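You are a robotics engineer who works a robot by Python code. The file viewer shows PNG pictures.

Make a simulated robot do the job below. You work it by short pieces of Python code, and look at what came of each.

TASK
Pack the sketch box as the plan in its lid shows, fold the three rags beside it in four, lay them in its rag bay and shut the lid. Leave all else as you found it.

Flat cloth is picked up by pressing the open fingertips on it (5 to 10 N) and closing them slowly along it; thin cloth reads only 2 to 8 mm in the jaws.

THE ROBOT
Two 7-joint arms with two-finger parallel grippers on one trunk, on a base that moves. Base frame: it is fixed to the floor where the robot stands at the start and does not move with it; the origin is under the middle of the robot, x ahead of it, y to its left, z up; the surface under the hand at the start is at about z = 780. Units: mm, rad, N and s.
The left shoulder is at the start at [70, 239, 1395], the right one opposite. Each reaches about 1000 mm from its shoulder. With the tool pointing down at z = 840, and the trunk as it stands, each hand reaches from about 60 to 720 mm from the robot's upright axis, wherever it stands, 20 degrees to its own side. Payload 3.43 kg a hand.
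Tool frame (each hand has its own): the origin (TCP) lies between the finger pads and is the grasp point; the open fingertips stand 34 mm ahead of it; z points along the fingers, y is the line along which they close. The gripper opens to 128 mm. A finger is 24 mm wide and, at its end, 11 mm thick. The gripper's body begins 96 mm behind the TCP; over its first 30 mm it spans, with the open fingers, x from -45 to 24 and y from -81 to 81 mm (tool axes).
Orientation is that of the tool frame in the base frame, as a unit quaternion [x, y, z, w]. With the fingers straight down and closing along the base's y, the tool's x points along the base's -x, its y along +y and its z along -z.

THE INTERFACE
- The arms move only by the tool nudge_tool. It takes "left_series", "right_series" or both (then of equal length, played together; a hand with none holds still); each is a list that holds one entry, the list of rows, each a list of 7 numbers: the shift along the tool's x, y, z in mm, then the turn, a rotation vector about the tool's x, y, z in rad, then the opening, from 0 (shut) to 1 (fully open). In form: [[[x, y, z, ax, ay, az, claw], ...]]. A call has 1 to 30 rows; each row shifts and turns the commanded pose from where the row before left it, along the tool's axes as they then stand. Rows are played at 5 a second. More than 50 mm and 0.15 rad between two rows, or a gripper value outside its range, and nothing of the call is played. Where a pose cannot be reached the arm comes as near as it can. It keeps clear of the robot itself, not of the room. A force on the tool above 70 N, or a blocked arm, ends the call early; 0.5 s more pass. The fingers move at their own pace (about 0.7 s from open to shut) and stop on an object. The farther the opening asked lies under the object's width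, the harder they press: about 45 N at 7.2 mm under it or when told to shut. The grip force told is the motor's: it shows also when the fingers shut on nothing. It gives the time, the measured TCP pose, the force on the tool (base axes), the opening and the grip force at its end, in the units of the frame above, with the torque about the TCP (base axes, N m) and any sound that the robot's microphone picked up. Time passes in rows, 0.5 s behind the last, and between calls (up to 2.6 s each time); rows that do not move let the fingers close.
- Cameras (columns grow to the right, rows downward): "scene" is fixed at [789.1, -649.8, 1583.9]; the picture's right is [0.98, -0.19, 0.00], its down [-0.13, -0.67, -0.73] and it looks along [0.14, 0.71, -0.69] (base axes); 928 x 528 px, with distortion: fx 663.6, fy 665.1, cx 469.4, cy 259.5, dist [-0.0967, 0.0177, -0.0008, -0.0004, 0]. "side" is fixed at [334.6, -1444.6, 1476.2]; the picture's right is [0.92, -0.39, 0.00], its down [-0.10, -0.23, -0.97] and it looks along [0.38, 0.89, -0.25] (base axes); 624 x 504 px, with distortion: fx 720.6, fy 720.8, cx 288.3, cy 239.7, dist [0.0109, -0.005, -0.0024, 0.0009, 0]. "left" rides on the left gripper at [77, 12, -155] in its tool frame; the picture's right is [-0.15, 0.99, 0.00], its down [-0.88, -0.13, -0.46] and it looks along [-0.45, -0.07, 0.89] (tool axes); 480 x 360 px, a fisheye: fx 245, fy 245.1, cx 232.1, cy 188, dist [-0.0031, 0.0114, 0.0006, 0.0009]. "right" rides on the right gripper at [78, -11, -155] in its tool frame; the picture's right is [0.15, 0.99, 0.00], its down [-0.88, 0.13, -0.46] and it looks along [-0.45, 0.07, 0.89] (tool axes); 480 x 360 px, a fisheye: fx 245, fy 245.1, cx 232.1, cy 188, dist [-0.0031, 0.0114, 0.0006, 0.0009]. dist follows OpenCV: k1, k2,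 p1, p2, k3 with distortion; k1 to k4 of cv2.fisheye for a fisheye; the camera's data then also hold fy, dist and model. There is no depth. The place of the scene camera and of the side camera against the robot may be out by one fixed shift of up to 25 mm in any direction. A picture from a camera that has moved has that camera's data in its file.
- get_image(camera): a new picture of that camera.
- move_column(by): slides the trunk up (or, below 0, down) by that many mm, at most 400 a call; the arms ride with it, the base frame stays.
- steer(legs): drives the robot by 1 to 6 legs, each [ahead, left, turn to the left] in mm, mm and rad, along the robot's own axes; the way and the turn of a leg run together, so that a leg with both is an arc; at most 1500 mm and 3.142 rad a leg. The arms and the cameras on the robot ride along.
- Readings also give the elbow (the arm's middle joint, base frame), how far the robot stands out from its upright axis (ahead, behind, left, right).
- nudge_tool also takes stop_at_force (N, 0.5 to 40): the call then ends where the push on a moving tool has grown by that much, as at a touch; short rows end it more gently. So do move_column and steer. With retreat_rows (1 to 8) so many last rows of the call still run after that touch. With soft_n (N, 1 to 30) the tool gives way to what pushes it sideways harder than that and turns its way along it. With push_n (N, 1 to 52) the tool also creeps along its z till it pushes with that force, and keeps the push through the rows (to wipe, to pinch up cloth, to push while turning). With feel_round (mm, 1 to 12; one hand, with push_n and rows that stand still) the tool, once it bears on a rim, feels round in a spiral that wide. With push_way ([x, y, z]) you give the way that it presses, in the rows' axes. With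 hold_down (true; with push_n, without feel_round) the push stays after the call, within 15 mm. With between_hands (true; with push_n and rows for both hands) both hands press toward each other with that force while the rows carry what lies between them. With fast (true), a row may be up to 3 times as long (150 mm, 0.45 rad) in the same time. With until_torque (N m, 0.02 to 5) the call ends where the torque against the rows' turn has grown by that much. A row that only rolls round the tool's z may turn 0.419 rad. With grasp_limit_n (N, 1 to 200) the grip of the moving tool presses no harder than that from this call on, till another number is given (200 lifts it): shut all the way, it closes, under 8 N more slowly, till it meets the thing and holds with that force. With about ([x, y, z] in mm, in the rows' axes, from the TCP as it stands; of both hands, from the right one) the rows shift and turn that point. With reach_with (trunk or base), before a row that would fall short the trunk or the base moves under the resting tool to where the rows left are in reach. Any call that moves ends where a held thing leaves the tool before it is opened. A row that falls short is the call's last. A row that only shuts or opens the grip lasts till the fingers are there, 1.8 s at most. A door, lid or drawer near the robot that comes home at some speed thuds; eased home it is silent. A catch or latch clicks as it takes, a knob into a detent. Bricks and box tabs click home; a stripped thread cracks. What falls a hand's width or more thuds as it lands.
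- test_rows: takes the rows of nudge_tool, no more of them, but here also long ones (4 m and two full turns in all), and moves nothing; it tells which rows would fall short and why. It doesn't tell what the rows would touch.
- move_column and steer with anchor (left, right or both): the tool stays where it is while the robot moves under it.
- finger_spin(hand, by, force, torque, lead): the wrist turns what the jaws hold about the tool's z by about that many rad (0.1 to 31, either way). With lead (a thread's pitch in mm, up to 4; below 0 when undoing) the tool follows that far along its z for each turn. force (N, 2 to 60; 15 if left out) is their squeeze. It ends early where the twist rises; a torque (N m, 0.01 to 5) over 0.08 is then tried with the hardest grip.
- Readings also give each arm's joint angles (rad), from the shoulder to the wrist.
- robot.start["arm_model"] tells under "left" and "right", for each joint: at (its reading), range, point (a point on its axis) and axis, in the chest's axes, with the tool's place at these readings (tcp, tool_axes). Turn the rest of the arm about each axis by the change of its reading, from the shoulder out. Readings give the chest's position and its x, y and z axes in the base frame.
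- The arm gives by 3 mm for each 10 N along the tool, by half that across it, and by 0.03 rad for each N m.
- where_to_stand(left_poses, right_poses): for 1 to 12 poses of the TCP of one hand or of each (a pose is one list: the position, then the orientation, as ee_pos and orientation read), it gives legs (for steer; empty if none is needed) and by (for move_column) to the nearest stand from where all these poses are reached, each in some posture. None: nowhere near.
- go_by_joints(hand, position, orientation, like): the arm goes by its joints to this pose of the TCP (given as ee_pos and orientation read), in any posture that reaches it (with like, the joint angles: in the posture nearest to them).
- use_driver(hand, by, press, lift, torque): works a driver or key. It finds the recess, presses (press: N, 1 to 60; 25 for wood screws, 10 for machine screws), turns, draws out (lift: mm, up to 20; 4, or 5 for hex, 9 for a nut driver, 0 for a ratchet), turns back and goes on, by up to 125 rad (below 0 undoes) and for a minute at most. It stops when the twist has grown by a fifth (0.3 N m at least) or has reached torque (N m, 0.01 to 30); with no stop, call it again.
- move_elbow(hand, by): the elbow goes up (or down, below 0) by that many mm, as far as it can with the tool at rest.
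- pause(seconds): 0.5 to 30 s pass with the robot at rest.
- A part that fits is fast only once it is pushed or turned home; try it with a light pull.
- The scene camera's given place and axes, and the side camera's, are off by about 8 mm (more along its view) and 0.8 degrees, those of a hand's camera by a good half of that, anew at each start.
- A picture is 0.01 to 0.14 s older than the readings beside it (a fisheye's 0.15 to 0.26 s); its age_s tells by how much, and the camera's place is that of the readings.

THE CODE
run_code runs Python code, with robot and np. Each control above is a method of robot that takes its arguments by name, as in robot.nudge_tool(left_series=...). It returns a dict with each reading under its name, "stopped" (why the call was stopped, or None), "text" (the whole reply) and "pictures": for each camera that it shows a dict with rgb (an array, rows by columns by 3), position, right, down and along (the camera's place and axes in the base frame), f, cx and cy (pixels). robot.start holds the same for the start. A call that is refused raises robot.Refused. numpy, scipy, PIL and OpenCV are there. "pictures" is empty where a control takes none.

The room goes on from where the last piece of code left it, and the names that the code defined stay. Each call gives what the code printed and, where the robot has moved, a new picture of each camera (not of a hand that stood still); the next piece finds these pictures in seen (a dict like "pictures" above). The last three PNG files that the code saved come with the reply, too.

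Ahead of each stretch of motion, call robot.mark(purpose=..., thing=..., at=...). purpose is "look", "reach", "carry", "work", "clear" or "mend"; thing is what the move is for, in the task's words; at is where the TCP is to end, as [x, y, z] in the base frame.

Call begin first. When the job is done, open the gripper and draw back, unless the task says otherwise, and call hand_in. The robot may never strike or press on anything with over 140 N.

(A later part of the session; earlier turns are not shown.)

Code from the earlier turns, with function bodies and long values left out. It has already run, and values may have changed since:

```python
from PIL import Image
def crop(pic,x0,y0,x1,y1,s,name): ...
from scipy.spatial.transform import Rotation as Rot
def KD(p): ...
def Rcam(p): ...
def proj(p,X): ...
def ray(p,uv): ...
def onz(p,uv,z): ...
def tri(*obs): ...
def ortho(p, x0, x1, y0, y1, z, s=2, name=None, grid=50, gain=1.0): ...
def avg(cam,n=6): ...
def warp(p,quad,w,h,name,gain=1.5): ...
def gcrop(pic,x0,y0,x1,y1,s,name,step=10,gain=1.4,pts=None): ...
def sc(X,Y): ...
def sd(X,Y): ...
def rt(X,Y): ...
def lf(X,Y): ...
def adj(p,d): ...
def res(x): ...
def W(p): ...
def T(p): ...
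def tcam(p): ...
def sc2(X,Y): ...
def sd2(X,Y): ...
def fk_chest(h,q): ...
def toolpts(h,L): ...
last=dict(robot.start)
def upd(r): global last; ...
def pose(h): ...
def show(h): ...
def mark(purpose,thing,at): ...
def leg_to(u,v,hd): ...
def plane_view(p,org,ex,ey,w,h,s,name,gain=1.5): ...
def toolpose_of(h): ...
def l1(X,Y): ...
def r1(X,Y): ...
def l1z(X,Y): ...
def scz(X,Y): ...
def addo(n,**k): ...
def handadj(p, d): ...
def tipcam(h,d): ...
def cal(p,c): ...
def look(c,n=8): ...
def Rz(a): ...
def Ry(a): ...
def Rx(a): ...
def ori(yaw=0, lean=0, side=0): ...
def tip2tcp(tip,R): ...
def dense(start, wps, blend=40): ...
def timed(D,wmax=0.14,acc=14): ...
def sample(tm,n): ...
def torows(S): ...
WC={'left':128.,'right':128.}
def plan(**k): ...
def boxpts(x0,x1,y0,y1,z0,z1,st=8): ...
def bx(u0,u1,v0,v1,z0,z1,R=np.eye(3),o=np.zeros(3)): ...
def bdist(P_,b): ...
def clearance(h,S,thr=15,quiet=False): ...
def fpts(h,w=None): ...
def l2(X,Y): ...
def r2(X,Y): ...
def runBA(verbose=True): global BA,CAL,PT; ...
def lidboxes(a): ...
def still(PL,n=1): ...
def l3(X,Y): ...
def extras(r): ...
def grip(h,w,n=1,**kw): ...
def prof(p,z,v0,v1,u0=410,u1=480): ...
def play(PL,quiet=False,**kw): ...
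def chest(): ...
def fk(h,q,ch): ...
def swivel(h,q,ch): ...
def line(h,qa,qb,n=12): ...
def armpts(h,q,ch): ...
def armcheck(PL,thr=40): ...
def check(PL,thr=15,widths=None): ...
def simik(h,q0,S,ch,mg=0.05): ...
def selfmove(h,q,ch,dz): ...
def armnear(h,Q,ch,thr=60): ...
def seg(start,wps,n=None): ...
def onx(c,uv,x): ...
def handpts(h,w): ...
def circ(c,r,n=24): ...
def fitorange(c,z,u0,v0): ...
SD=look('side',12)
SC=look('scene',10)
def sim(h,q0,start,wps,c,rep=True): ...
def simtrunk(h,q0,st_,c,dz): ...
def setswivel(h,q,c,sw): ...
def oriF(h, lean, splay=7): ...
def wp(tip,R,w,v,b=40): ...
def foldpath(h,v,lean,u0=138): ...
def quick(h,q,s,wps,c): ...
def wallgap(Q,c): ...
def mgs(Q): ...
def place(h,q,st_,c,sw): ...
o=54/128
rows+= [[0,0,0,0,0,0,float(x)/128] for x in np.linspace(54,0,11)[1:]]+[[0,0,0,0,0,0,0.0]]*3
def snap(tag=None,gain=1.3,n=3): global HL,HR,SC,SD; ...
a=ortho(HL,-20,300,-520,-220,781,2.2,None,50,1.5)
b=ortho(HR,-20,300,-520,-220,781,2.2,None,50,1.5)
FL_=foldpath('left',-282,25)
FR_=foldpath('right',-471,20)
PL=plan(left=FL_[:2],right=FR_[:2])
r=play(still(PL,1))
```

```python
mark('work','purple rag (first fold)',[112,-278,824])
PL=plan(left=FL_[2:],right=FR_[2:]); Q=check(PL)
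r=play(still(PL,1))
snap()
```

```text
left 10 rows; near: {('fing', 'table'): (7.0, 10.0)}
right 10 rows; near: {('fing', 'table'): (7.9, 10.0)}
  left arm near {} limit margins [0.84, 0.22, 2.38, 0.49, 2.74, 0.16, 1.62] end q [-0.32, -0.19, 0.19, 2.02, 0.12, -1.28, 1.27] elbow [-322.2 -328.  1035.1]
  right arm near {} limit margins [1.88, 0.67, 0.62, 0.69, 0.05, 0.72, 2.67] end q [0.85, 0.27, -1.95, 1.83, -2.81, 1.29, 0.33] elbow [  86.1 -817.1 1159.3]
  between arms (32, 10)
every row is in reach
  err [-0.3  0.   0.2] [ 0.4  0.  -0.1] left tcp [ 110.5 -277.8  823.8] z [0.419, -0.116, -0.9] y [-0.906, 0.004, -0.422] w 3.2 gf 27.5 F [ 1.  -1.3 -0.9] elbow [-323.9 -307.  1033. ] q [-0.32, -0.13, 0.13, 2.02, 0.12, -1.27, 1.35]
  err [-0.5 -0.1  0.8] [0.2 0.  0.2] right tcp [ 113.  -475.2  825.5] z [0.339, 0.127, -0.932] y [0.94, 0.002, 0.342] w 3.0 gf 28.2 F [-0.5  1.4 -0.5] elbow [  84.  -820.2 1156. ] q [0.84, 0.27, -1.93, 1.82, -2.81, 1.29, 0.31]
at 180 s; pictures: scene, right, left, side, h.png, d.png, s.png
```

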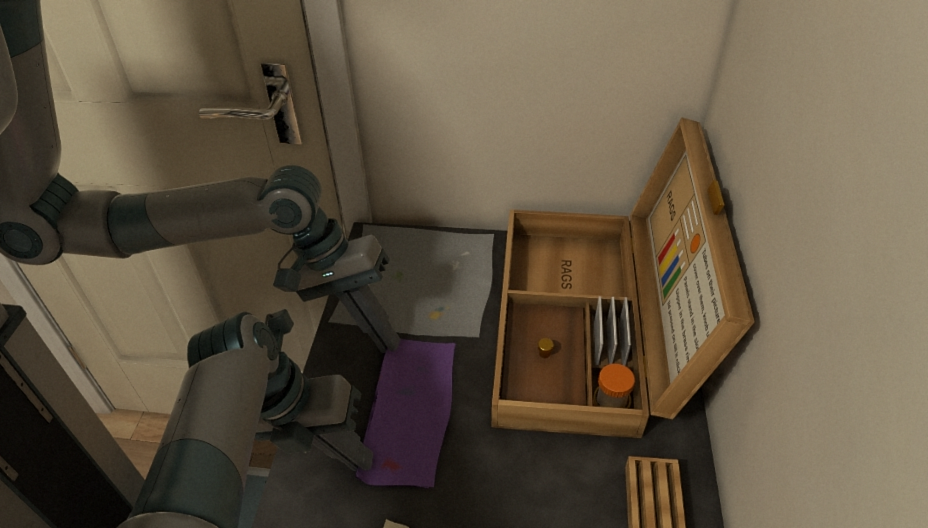

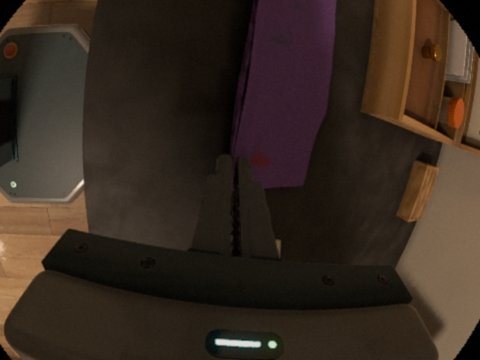

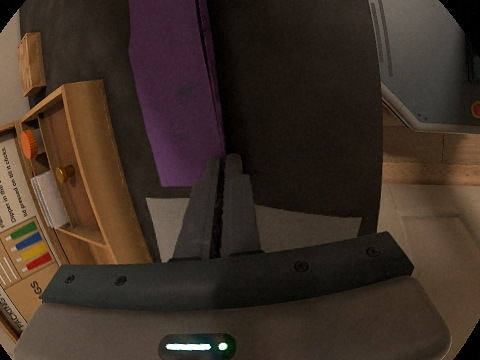

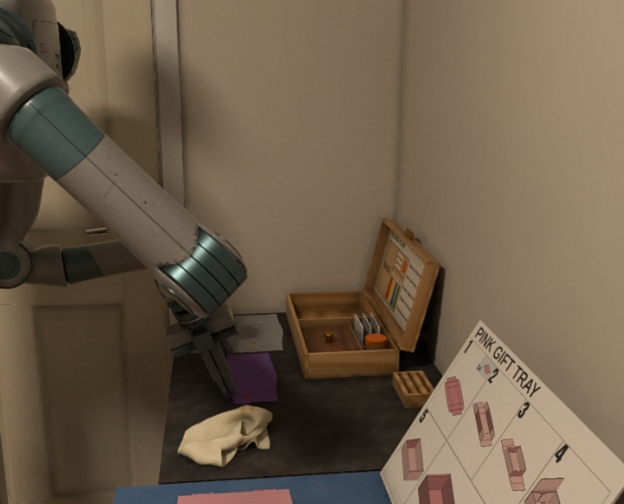

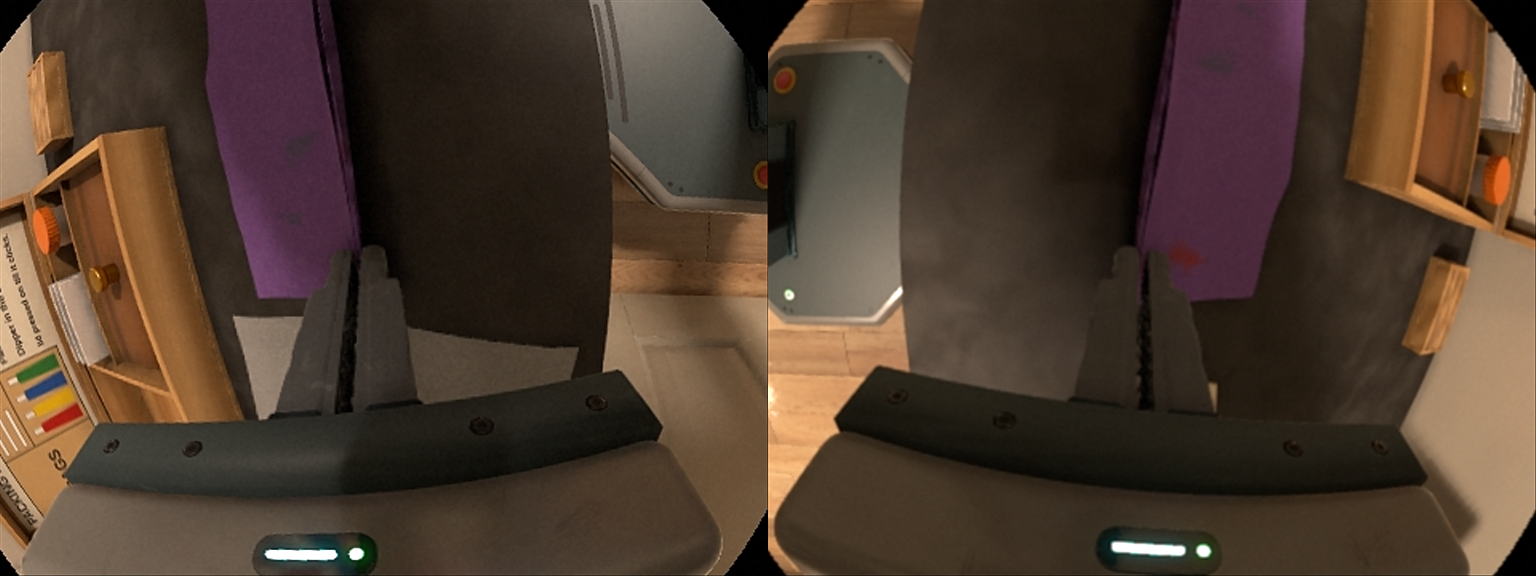

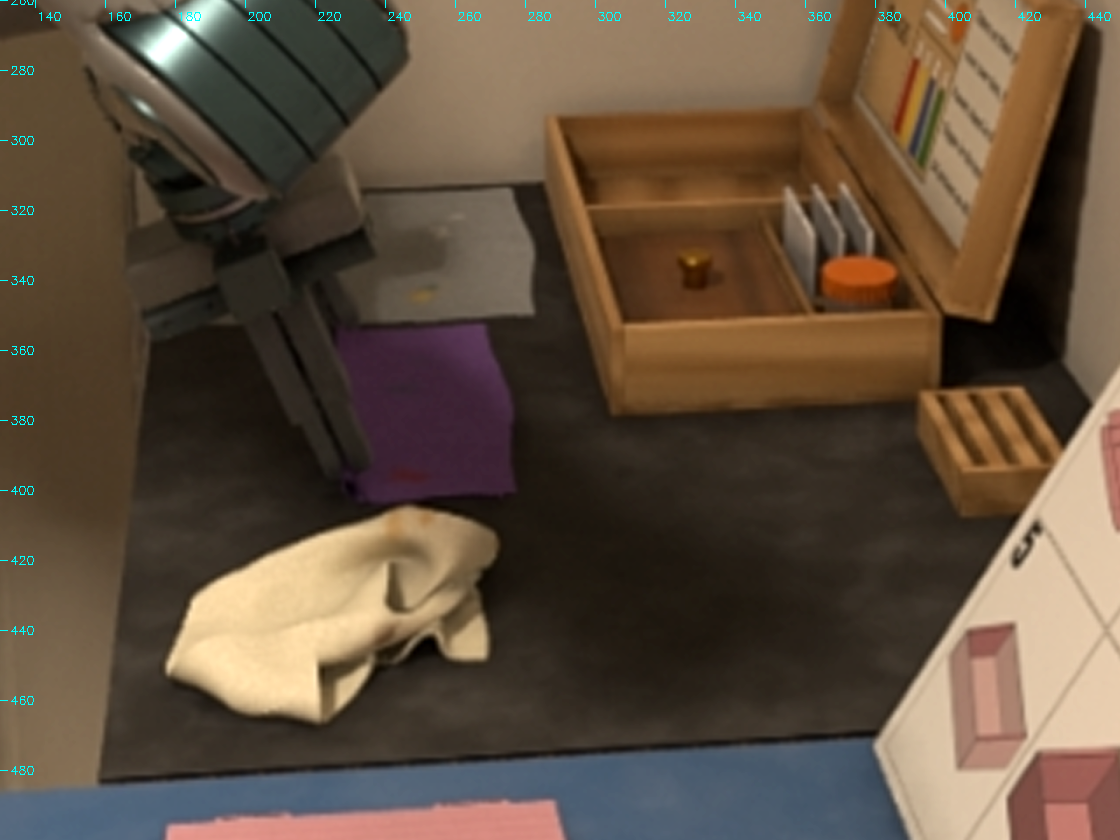

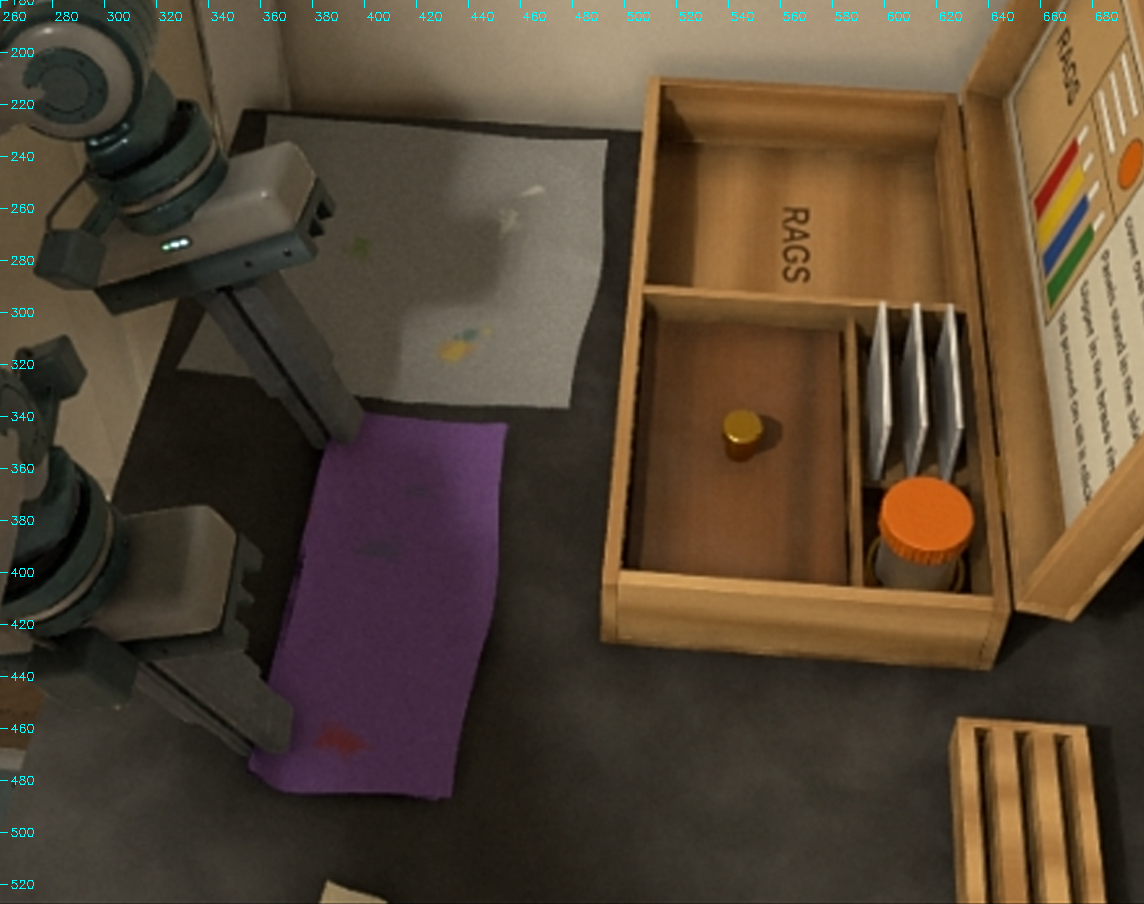

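```python
RLl=oriF('left',25); RRl=oriF('right',20)
PL=plan(left=[wp([120,-282,797],RLl,16,3,3),wp([100,-282,812],RLl,24,10,10),wp([85,-290,860],oriF('left',18),40,25,25),wp([130,-340,880],ori(40,8),54,30,30),wp([158,-376,850],ori(0,0),54,25)],
        right=[wp([120,-471,797],RRl,16,3,3),wp([100,-471,812],RRl,24,10,10),wp([85,-490,865],oriF('right',15),40,25,25),wp([100,-585,900],oriF('right',5),54,30,30),wp([110,-610,905],oriF('right',0,10),54,15)])
print(len(PL['left'])); Q=check(PL)
for i in range(len(PL['left'])): print(i,np.round(PL['left'][i][0]+34*PL['left'][i][1][:,2]),round(PL['left'][i][2]),np.round(PL['right'][i][0]+34*PL['right'][i][1][:,2]),round(PL['right'][i][2]))
```

```text
19
left 18 rows; near: {('fing', 'table'): (7.3, 0.0)}
right 18 rows; near: {('fing', 'table'): (8.6, 0.0)}
  left arm near {} limit margins [0.78, 0.26, 2.07, 0.28, 2.64, 0.07, 1.63] end q [0.16, 0.15, -0.5, 1.87, 0.22, -1.93, 0.56] elbow [-126.3 -208.1 1031. ]
  right arm near {} limit margins [1.85, 0.66, 0.59, 0.35, 0.05, 0.6, 2.62] end q [1.12, 0.67, -1.88, 2.13, -2.22, 1.12, 0.04] elbow [  91.1 -975.1 1283.2]
  between arms (18, 8)
every row is in reach
0 [ 125. -282.  793.] 0 [ 124. -471.  794.] 0
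1 [ 122. -282.  795.] 8 [ 123. -471.  795.] 6
2 [ 118. -282.  798.] 17 [ 121. -471.  796.] 12
3 [ 111. -282.  804.] 20 [ 117. -471.  799.] 17
4 [ 102. -282.  812.] 24 [ 112. -471.  803.] 19
5 [  94. -285.  832.] 31 [ 107. -471.  807.] 21
6 [  89. -292.  855.] 39 [ 101. -472.  814.] 24
7 [  94. -300.  864.] 43 [  96. -476.  827.] 29
8 [ 101. -308.  867.] 45 [  92. -482.  842.] 33
9 [ 107. -316.  870.] 47 [  88. -489.  856.] 38
10 [ 114. -324.  873.] 49 [  87. -502.  868.] 41
11 [ 121. -331.  876.] 51 [  90. -520.  876.] 44
12 [ 128. -339.  877.] 53 [  93. -538.  882.] 47
13 [ 134. -346.  875.] 54 [  95. -555.  889.] 50
14 [ 140. -353.  869.] 54 [  98. -573.  896.] 52
15 [ 145. -360.  864.] 54 [ 102. -588.  900.] 54
16 [ 151. -367.  858.] 54 [ 105. -597.  902.] 54
17 [ 156. -373.  852.] 54 [ 108. -605.  904.] 54
18 [ 158. -376.  850.] 54 [ 110. -610.  905.] 54
at 180 s; pictures: scene, side
```

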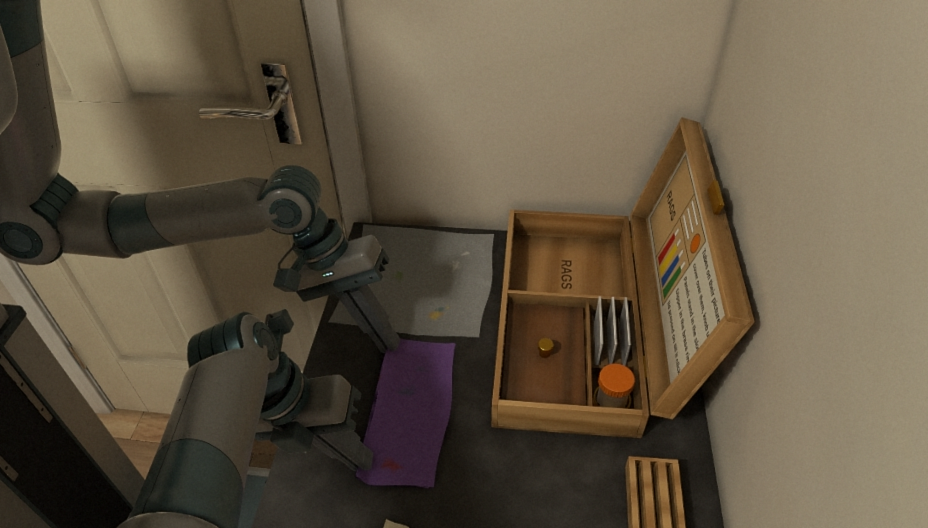

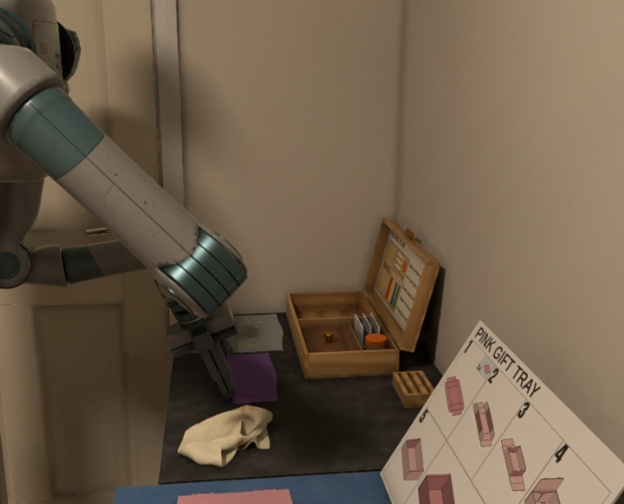

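```python
from scipy.interpolate import PchipInterpolator
def keys(**k):
    # per hand: list of (row, tip, R, width); monotone cubic through the keys, starting and ending at rest
    out={}; n=max(v[-1][0] for v in k.values())
    for h,K in k.items():
        p,R=pose(h); K=[(0,p+34*R[:,2],R,WC[h])]+list(K)
        t=np.array([a[0] for a in K],float); tips=np.array([a[1] for a in K],float); ws=np.array([a[3] for a in K],float)
        rv=np.array([Rot.from_matrix(a[2]@K[0][2].T).as_rotvec() for a in K])
        Y=np.c_[tips,rv]; tt=np.r_[t[0]-1,t,t[-1]+1]; Y=np.vstack([Y[0],Y,Y[-1]])
        f=PchipInterpolator(tt,Y,axis=0); S=[]
        for i in range(n+1):
            y=f(min(i,t[-1])); Ri=Rot.from_rotvec(y[3:]).as_matrix()@K[0][2]
            S.append((y[:3]-34*Ri[:,2],Ri,float(np.interp(i,t,ws))))
        rows=np.array(torows(S)); print(h,'max step',round(np.linalg.norm(rows[:,:3],axis=1).max(),1),round(np.linalg.norm(rows[:,3:6],axis=1).max(),3))
        out[h]=S
    return out
def tips(PL):
    for i in range(len(list(PL.values())[0])): print(i,*[(np.round(S[i][0]+34*S[i][1][:,2]).tolist(),round(S[i][2])) for S in PL.values()])
PL=keys(left=[(3,[120,-282,797],RLl,18),(6,[98,-282,815],RLl,26),(9,[90,-285,860],oriF('left',20),40),(16,[125,-330,875],ori(42,12),54),(23,[158,-376,845],ori(0,4),54)],
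        right=[(3,[120,-471,797],RRl,18),(6,[98,-471,815],RRl,26),(9,[90,-490,862],oriF('right',17),40),(15,[105,-590,900],oriF('right',5),54),(18,[110,-610,905],oriF('right',0,10),54)])
Q=check(PL)
```

```text
left max step 19.5 0.161
right max step 21.8 0.043
left 23 rows; near: {('fing', 'table'): (6.5, 1.0)}
right 23 rows; near: {('fing', 'table'): (8.0, 1.0)}
  left arm near {} limit margins [0.77, 0.26, 2.05, 0.26, 2.69, 0.13, 1.61] end q [0.12, 0.16, -0.51, 1.91, 0.17, -1.87, 0.57] elbow [-142.9 -202.8 1028. ]
  right arm near {} limit margins [1.83, 0.66, 0.58, 0.34, 0.05, 0.58, 2.59] end q [1.13, 0.66, -1.91, 2.13, -2.22, 1.11, 0.05] elbow [  94.3 -973.7 1287.4]
  between arms (32, 6)
every row is in reach
at 180 s; pictures: scene, side
```

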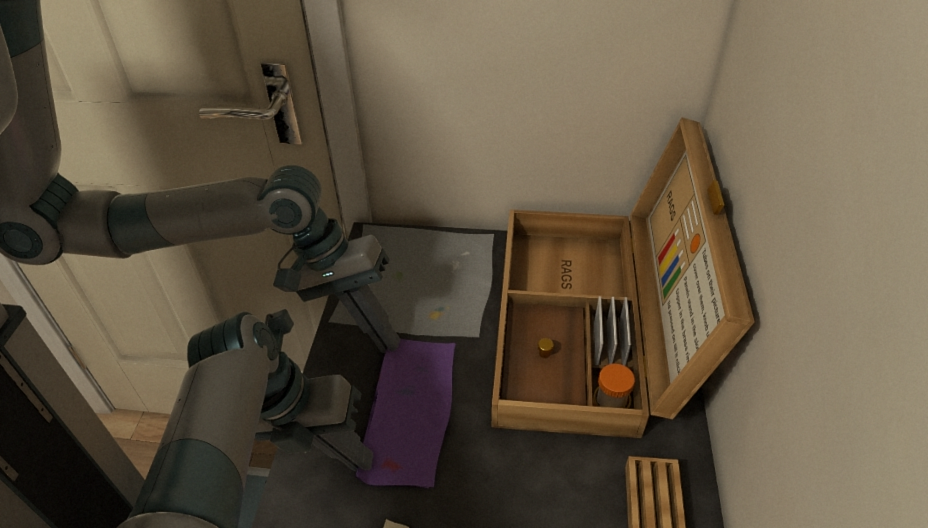

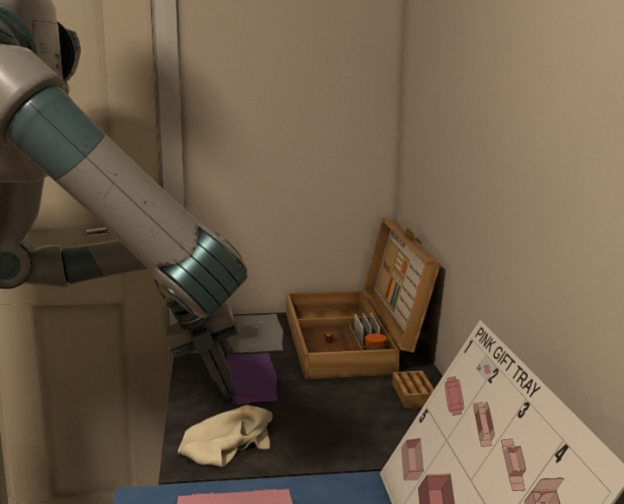

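```python
PL=keys(left=[(3,[120,-282,797],RLl,18),(6,[98,-282,815],RLl,26),(9,[90,-285,860],oriF('left',20),40),(17,[125,-330,875],ori(42,12),54),(25,[158,-376,845],ori(0,4),54)],
        right=[(3,[120,-471,797],RRl,18),(6,[98,-471,815],RRl,26),(9,[90,-490,862],oriF('right',17),40),(15,[105,-590,900],oriF('right',5),54),(18,[110,-610,905],oriF('right',0,10),54)])
mark('clear','purple rag (half folded)',[156,-376,879])
r=play(still(PL,1))
snap()
a=ortho(HL,-20,300,-520,-220,783,2.2,None,50,1.5); b=ortho(SC,-20,300,-520,-220,783,2.2,None,50,1.5)
Image.fromarray(np.hstack([a,b])).save('o.png')
```

```text
left max step 19.5 0.14
right max step 21.8 0.043
  err [ 0.3  0.4 -0.1] [0.  0.1 0.2] left tcp [ 155.9 -375.6  878.8] z [0.069, 0.0, -0.998] y [-0.004, 1.0, 0.0] w 54.3 gf 0.1 F [ 0.3 -0.   0.3] elbow [-140.6 -201.8 1028. ] q [0.12, 0.16, -0.52, 1.91, 0.18, -1.87, 0.57]
  err [ 0.1 -0.5 -0.2] [-0.2  0.1 -0.2] right tcp [ 110.1 -616.4  938.3] z [-0.001, 0.169, -0.986] y [1.0, -0.004, -0.001] w 54.5 gf 0.1 F [-0.9  0.9  0. ] elbow [  86.3 -978.4 1271. ] q [1.08, 0.68, -1.83, 2.13, -2.22, 1.16, 0.02]
at 187 s; pictures: scene, right, left, side, d.png, s.png, o.png
```

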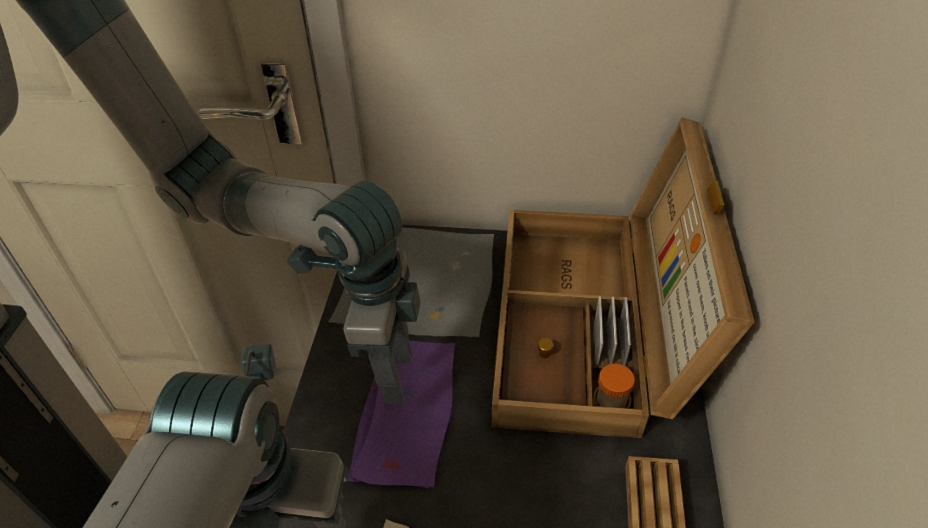

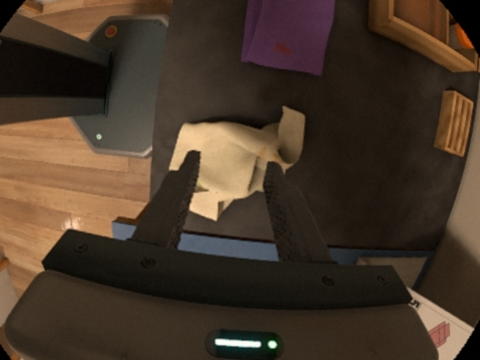

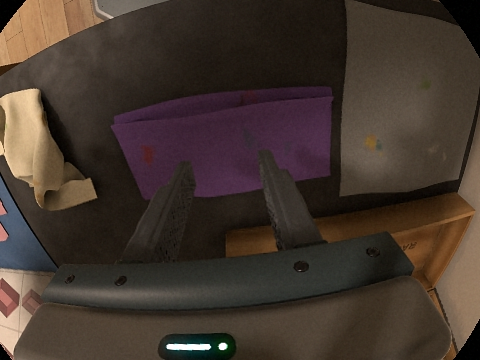

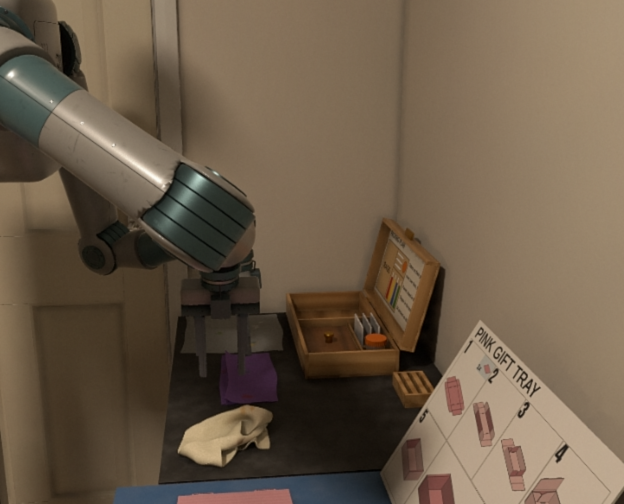

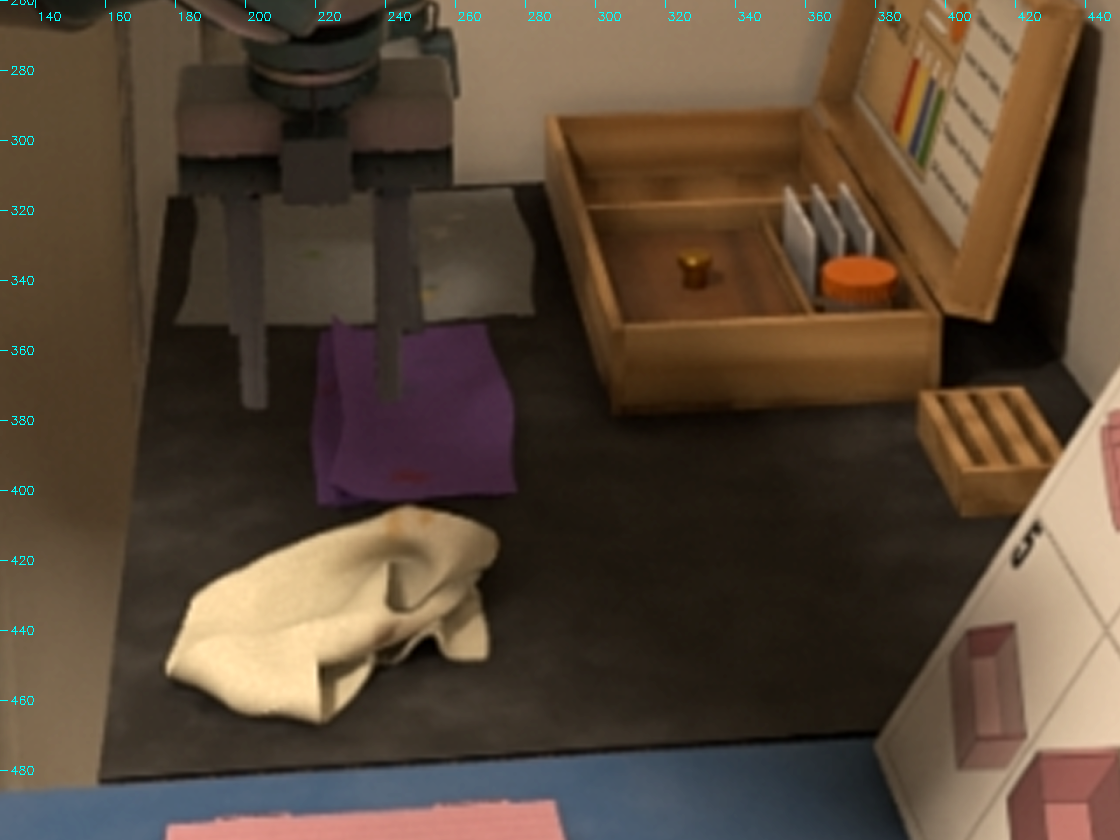

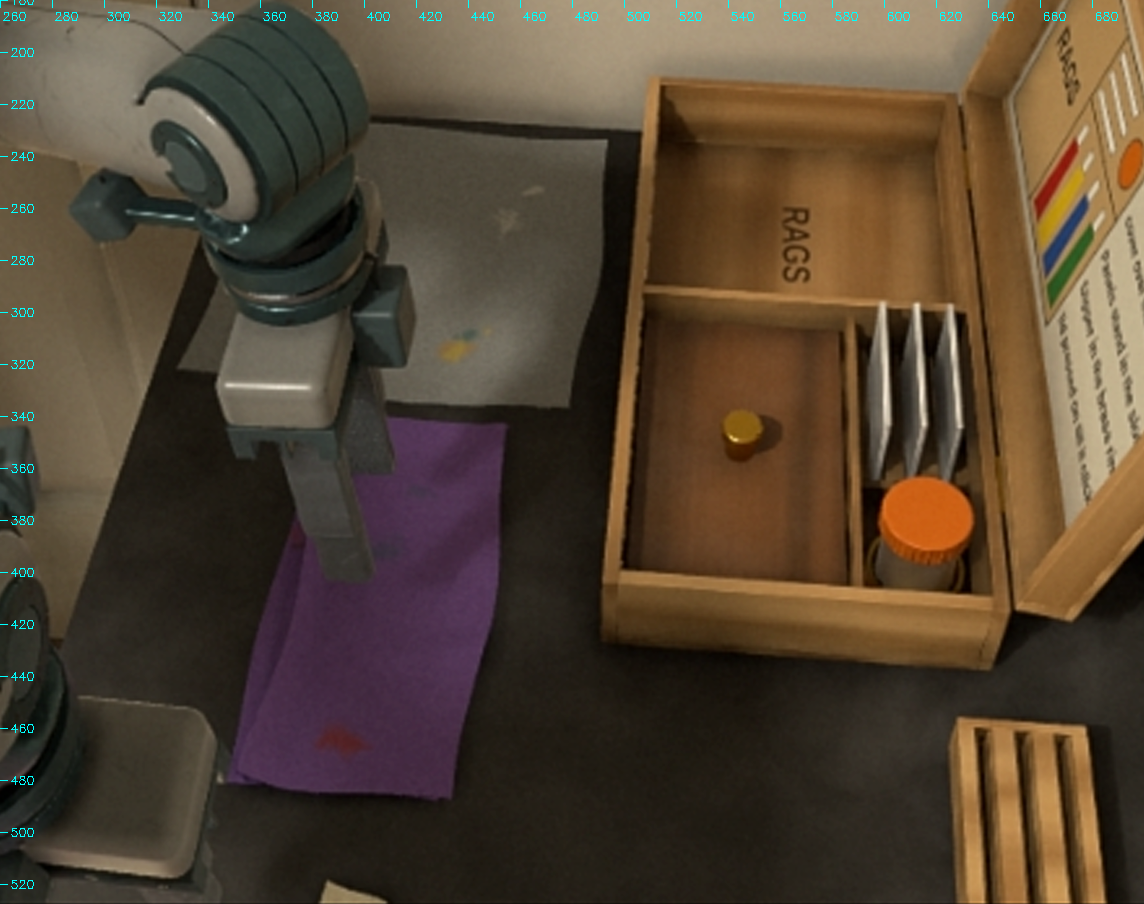

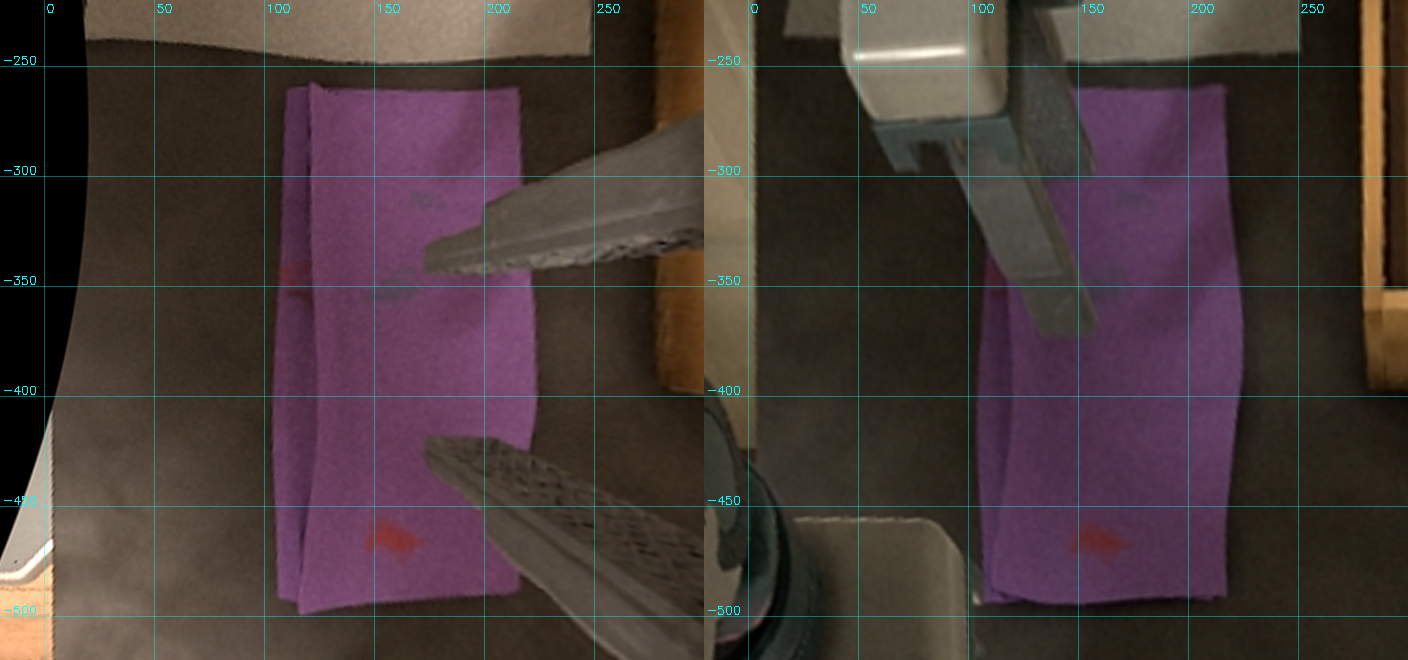

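```python
RB_beige1=HR
PL=keys(left=[(5,[163,-376.5,788],ori(0,0),54)]); Q=check(PL)
mark('reach','purple rag (second fold)',[163,-376.5,818])
r=play(PL)
def pinch(hs,w0=54,n=10,F=7,lim=25,pre=(2,2)):
    o=w0/128
    rows=[[0,0,float(d),0,0,0,o] for d in pre]+[[0,0,0,0,0,0,o]]*3
    rows+= [[0,0,0,0,0,0,float(x)/128] for x in np.linspace(w0,0,n+1)[1:]]+[[0,0,0,0,0,0,0.0]]*2
    r=upd(robot.nudge_tool(**{h+'_series':[rows] for h in hs},push_n=F,grasp_limit_n=lim))
    print(r['stopped'],extras(r),last['time_s'])
    for h in hs: WC[h]=0; show(h)
    return r
pinch(['left'],F=8)
snap()
a=ortho(HL,-20,300,-520,-220,783,2.2,None,50,1.5); b=ortho(SC,-20,300,-520,-220,783,2.2,None,50,1.5)
Image.fromarray(np.hstack([a,b])).save('o.png')
```

```text
left max step 16.9 0.02
left 5 rows; near: {('fing', 'table'): (8.0, 5.0)}
  left arm near {} limit margins [1.27, 0.55, 2.05, 0.6, 2.66, 0.14, 2.43] end q [0.14, 0.15, -0.52, 1.71, 0.2, -1.76, 0.54] elbow [-134.6 -209.6 1028.4]
  between arms (112, 0)
every row is in reach
  err [ 0.2  0.6 -0.1] [ 0.  -0.2 -0.2] left tcp [ 163.2 -375.9  821.9] z [0.004, 0.001, -1.0] y [0.004, 1.0, 0.001] w 54.3 gf 0.1 F [ 0.8 -0.5  0.3] elbow [-133.2 -209.  1028. ] q [0.14, 0.15, -0.51, 1.71, 0.2, -1.75, 0.53]
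None [] 192.6
left tcp [ 163.7 -377.1  816.2] z [0.0, -0.002, -1.0] y [0.002, 1.0, -0.002] w 3.2 gf 27.8 F [ 0.1 -1.4  9. ] elbow [-132.6 -210.9 1028. ] q [0.14, 0.14, -0.51, 1.69, 0.2, -1.74, 0.53]
at 193 s; pictures: scene, left, side, d.png, s.png, o.png
```

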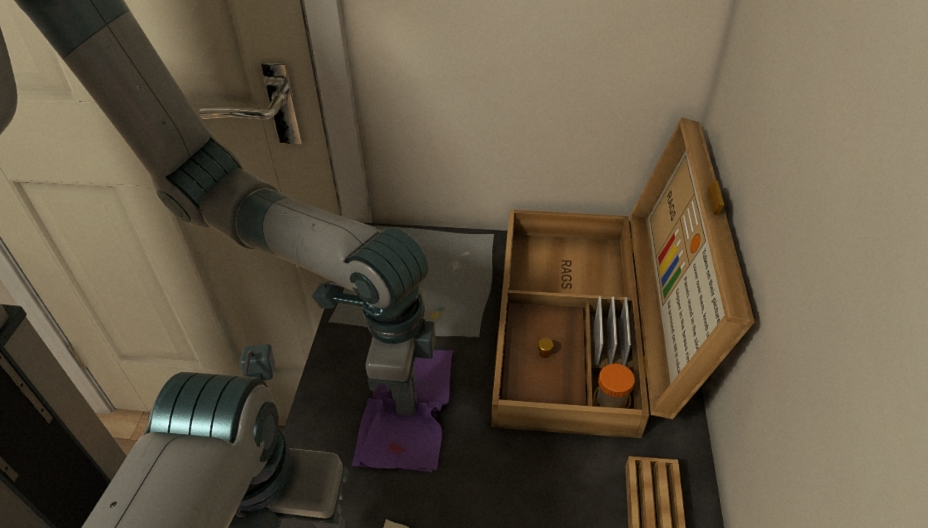

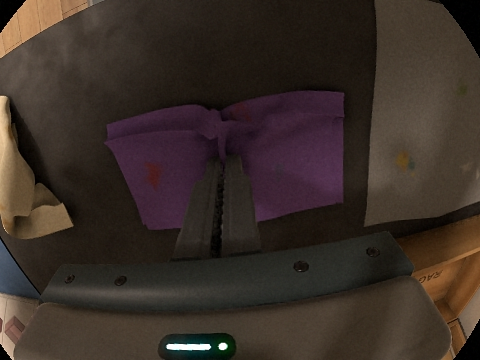

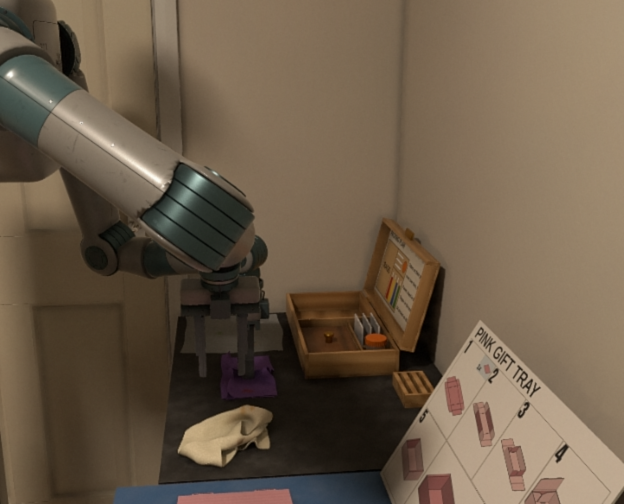

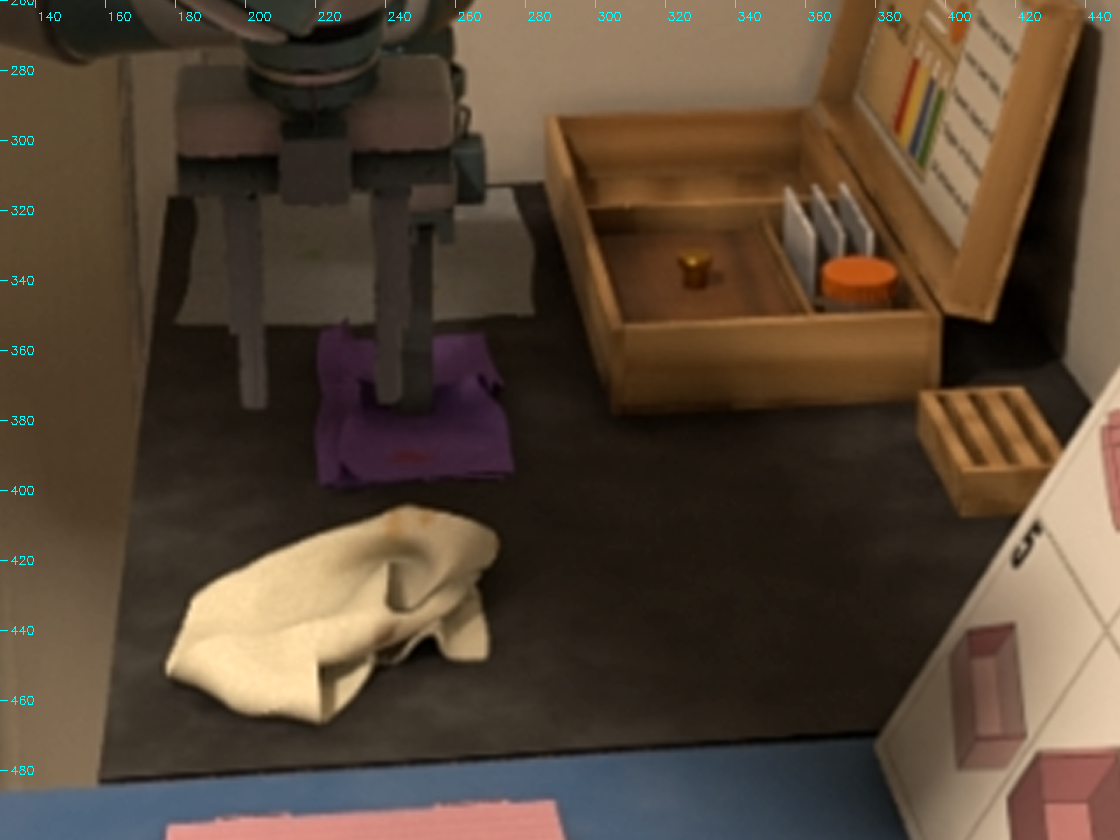

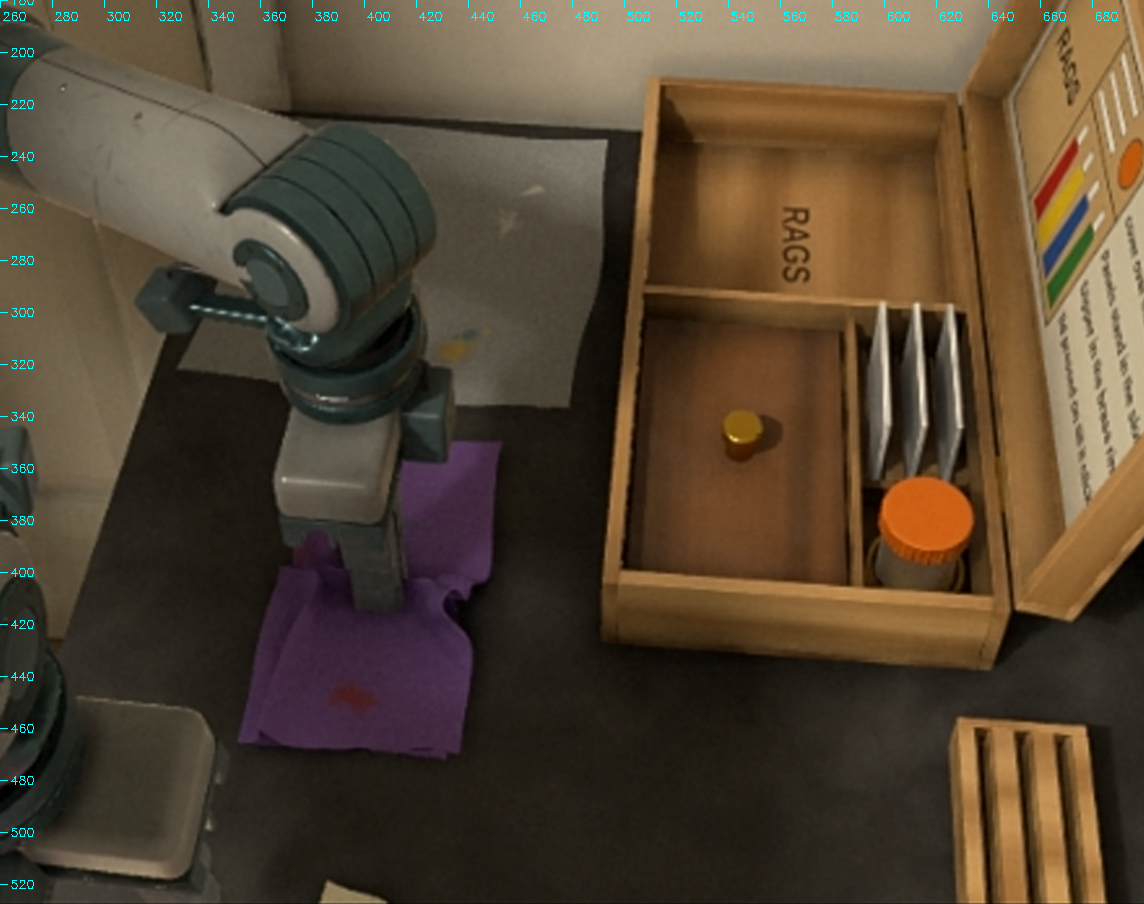

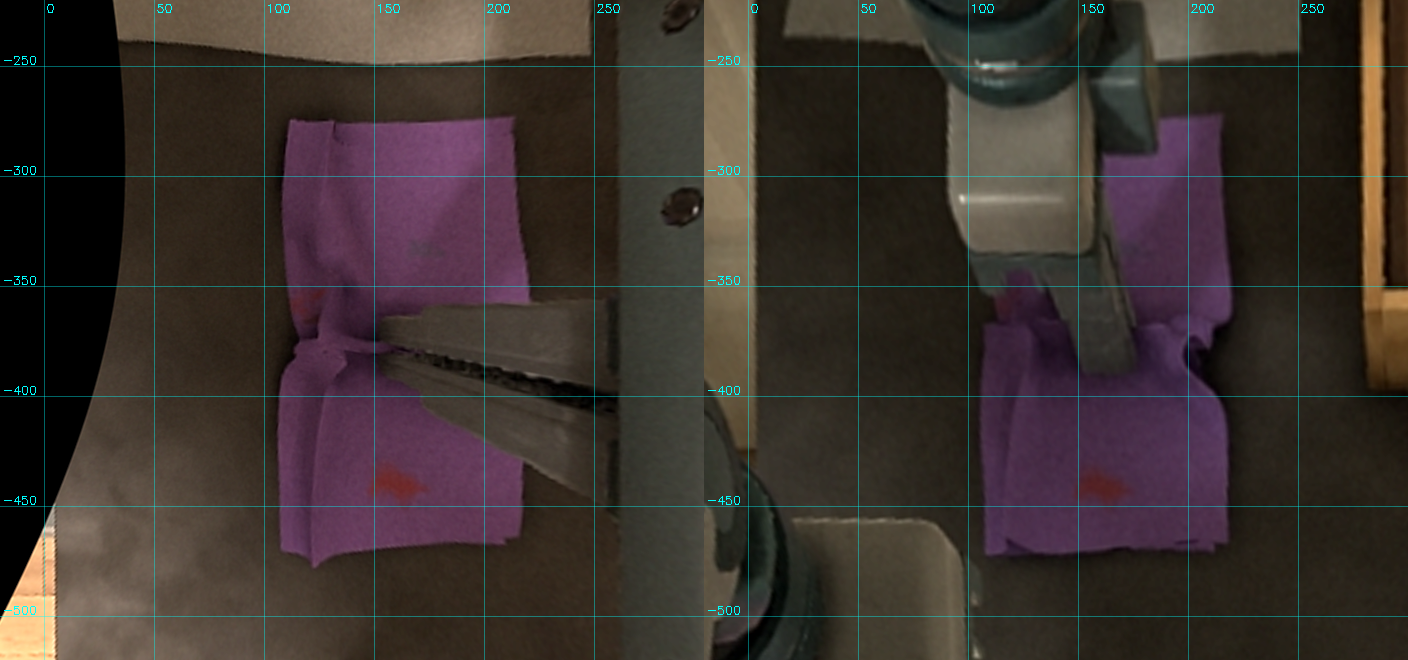

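```python
PL=keys(left=[(3,[164,-377,815],ori(0,2),0),(8,[180,-372,908],ori(5,12),0)]); Q=check(PL)
mark('work','purple rag (second fold)',[173,-372,941])
r=play(still(PL,1))
snap()
```

```text
left max step 24.3 0.054
left 8 rows; near: {('fing', 'table'): (2.2, 0.0)}
  left arm near {} limit margins [1.28, 0.54, 2.05, 0.44, 2.67, 0.08, 2.37] end q [0.14, 0.16, -0.49, 2.07, 0.11, -1.93, 0.63] elbow [-136.6 -204.2 1029.1]
  between arms (111, 8)
every row is in reach
  err [-1.   1.5 -3.2] [ 0.2 -0.  -0.1] left tcp [ 171.9 -370.5  938.1] z [0.208, 0.004, -0.978] y [-0.084, 0.996, -0.014] w 3.0 gf 27.6 F [ 0.4 -0.4 -1. ] elbow [-137.8 -204.1 1028. ] q [0.13, 0.16, -0.5, 2.07, 0.1, -1.92, 0.63]
at 196 s; pictures: scene, left, side, h.png, d.png, s.png
```

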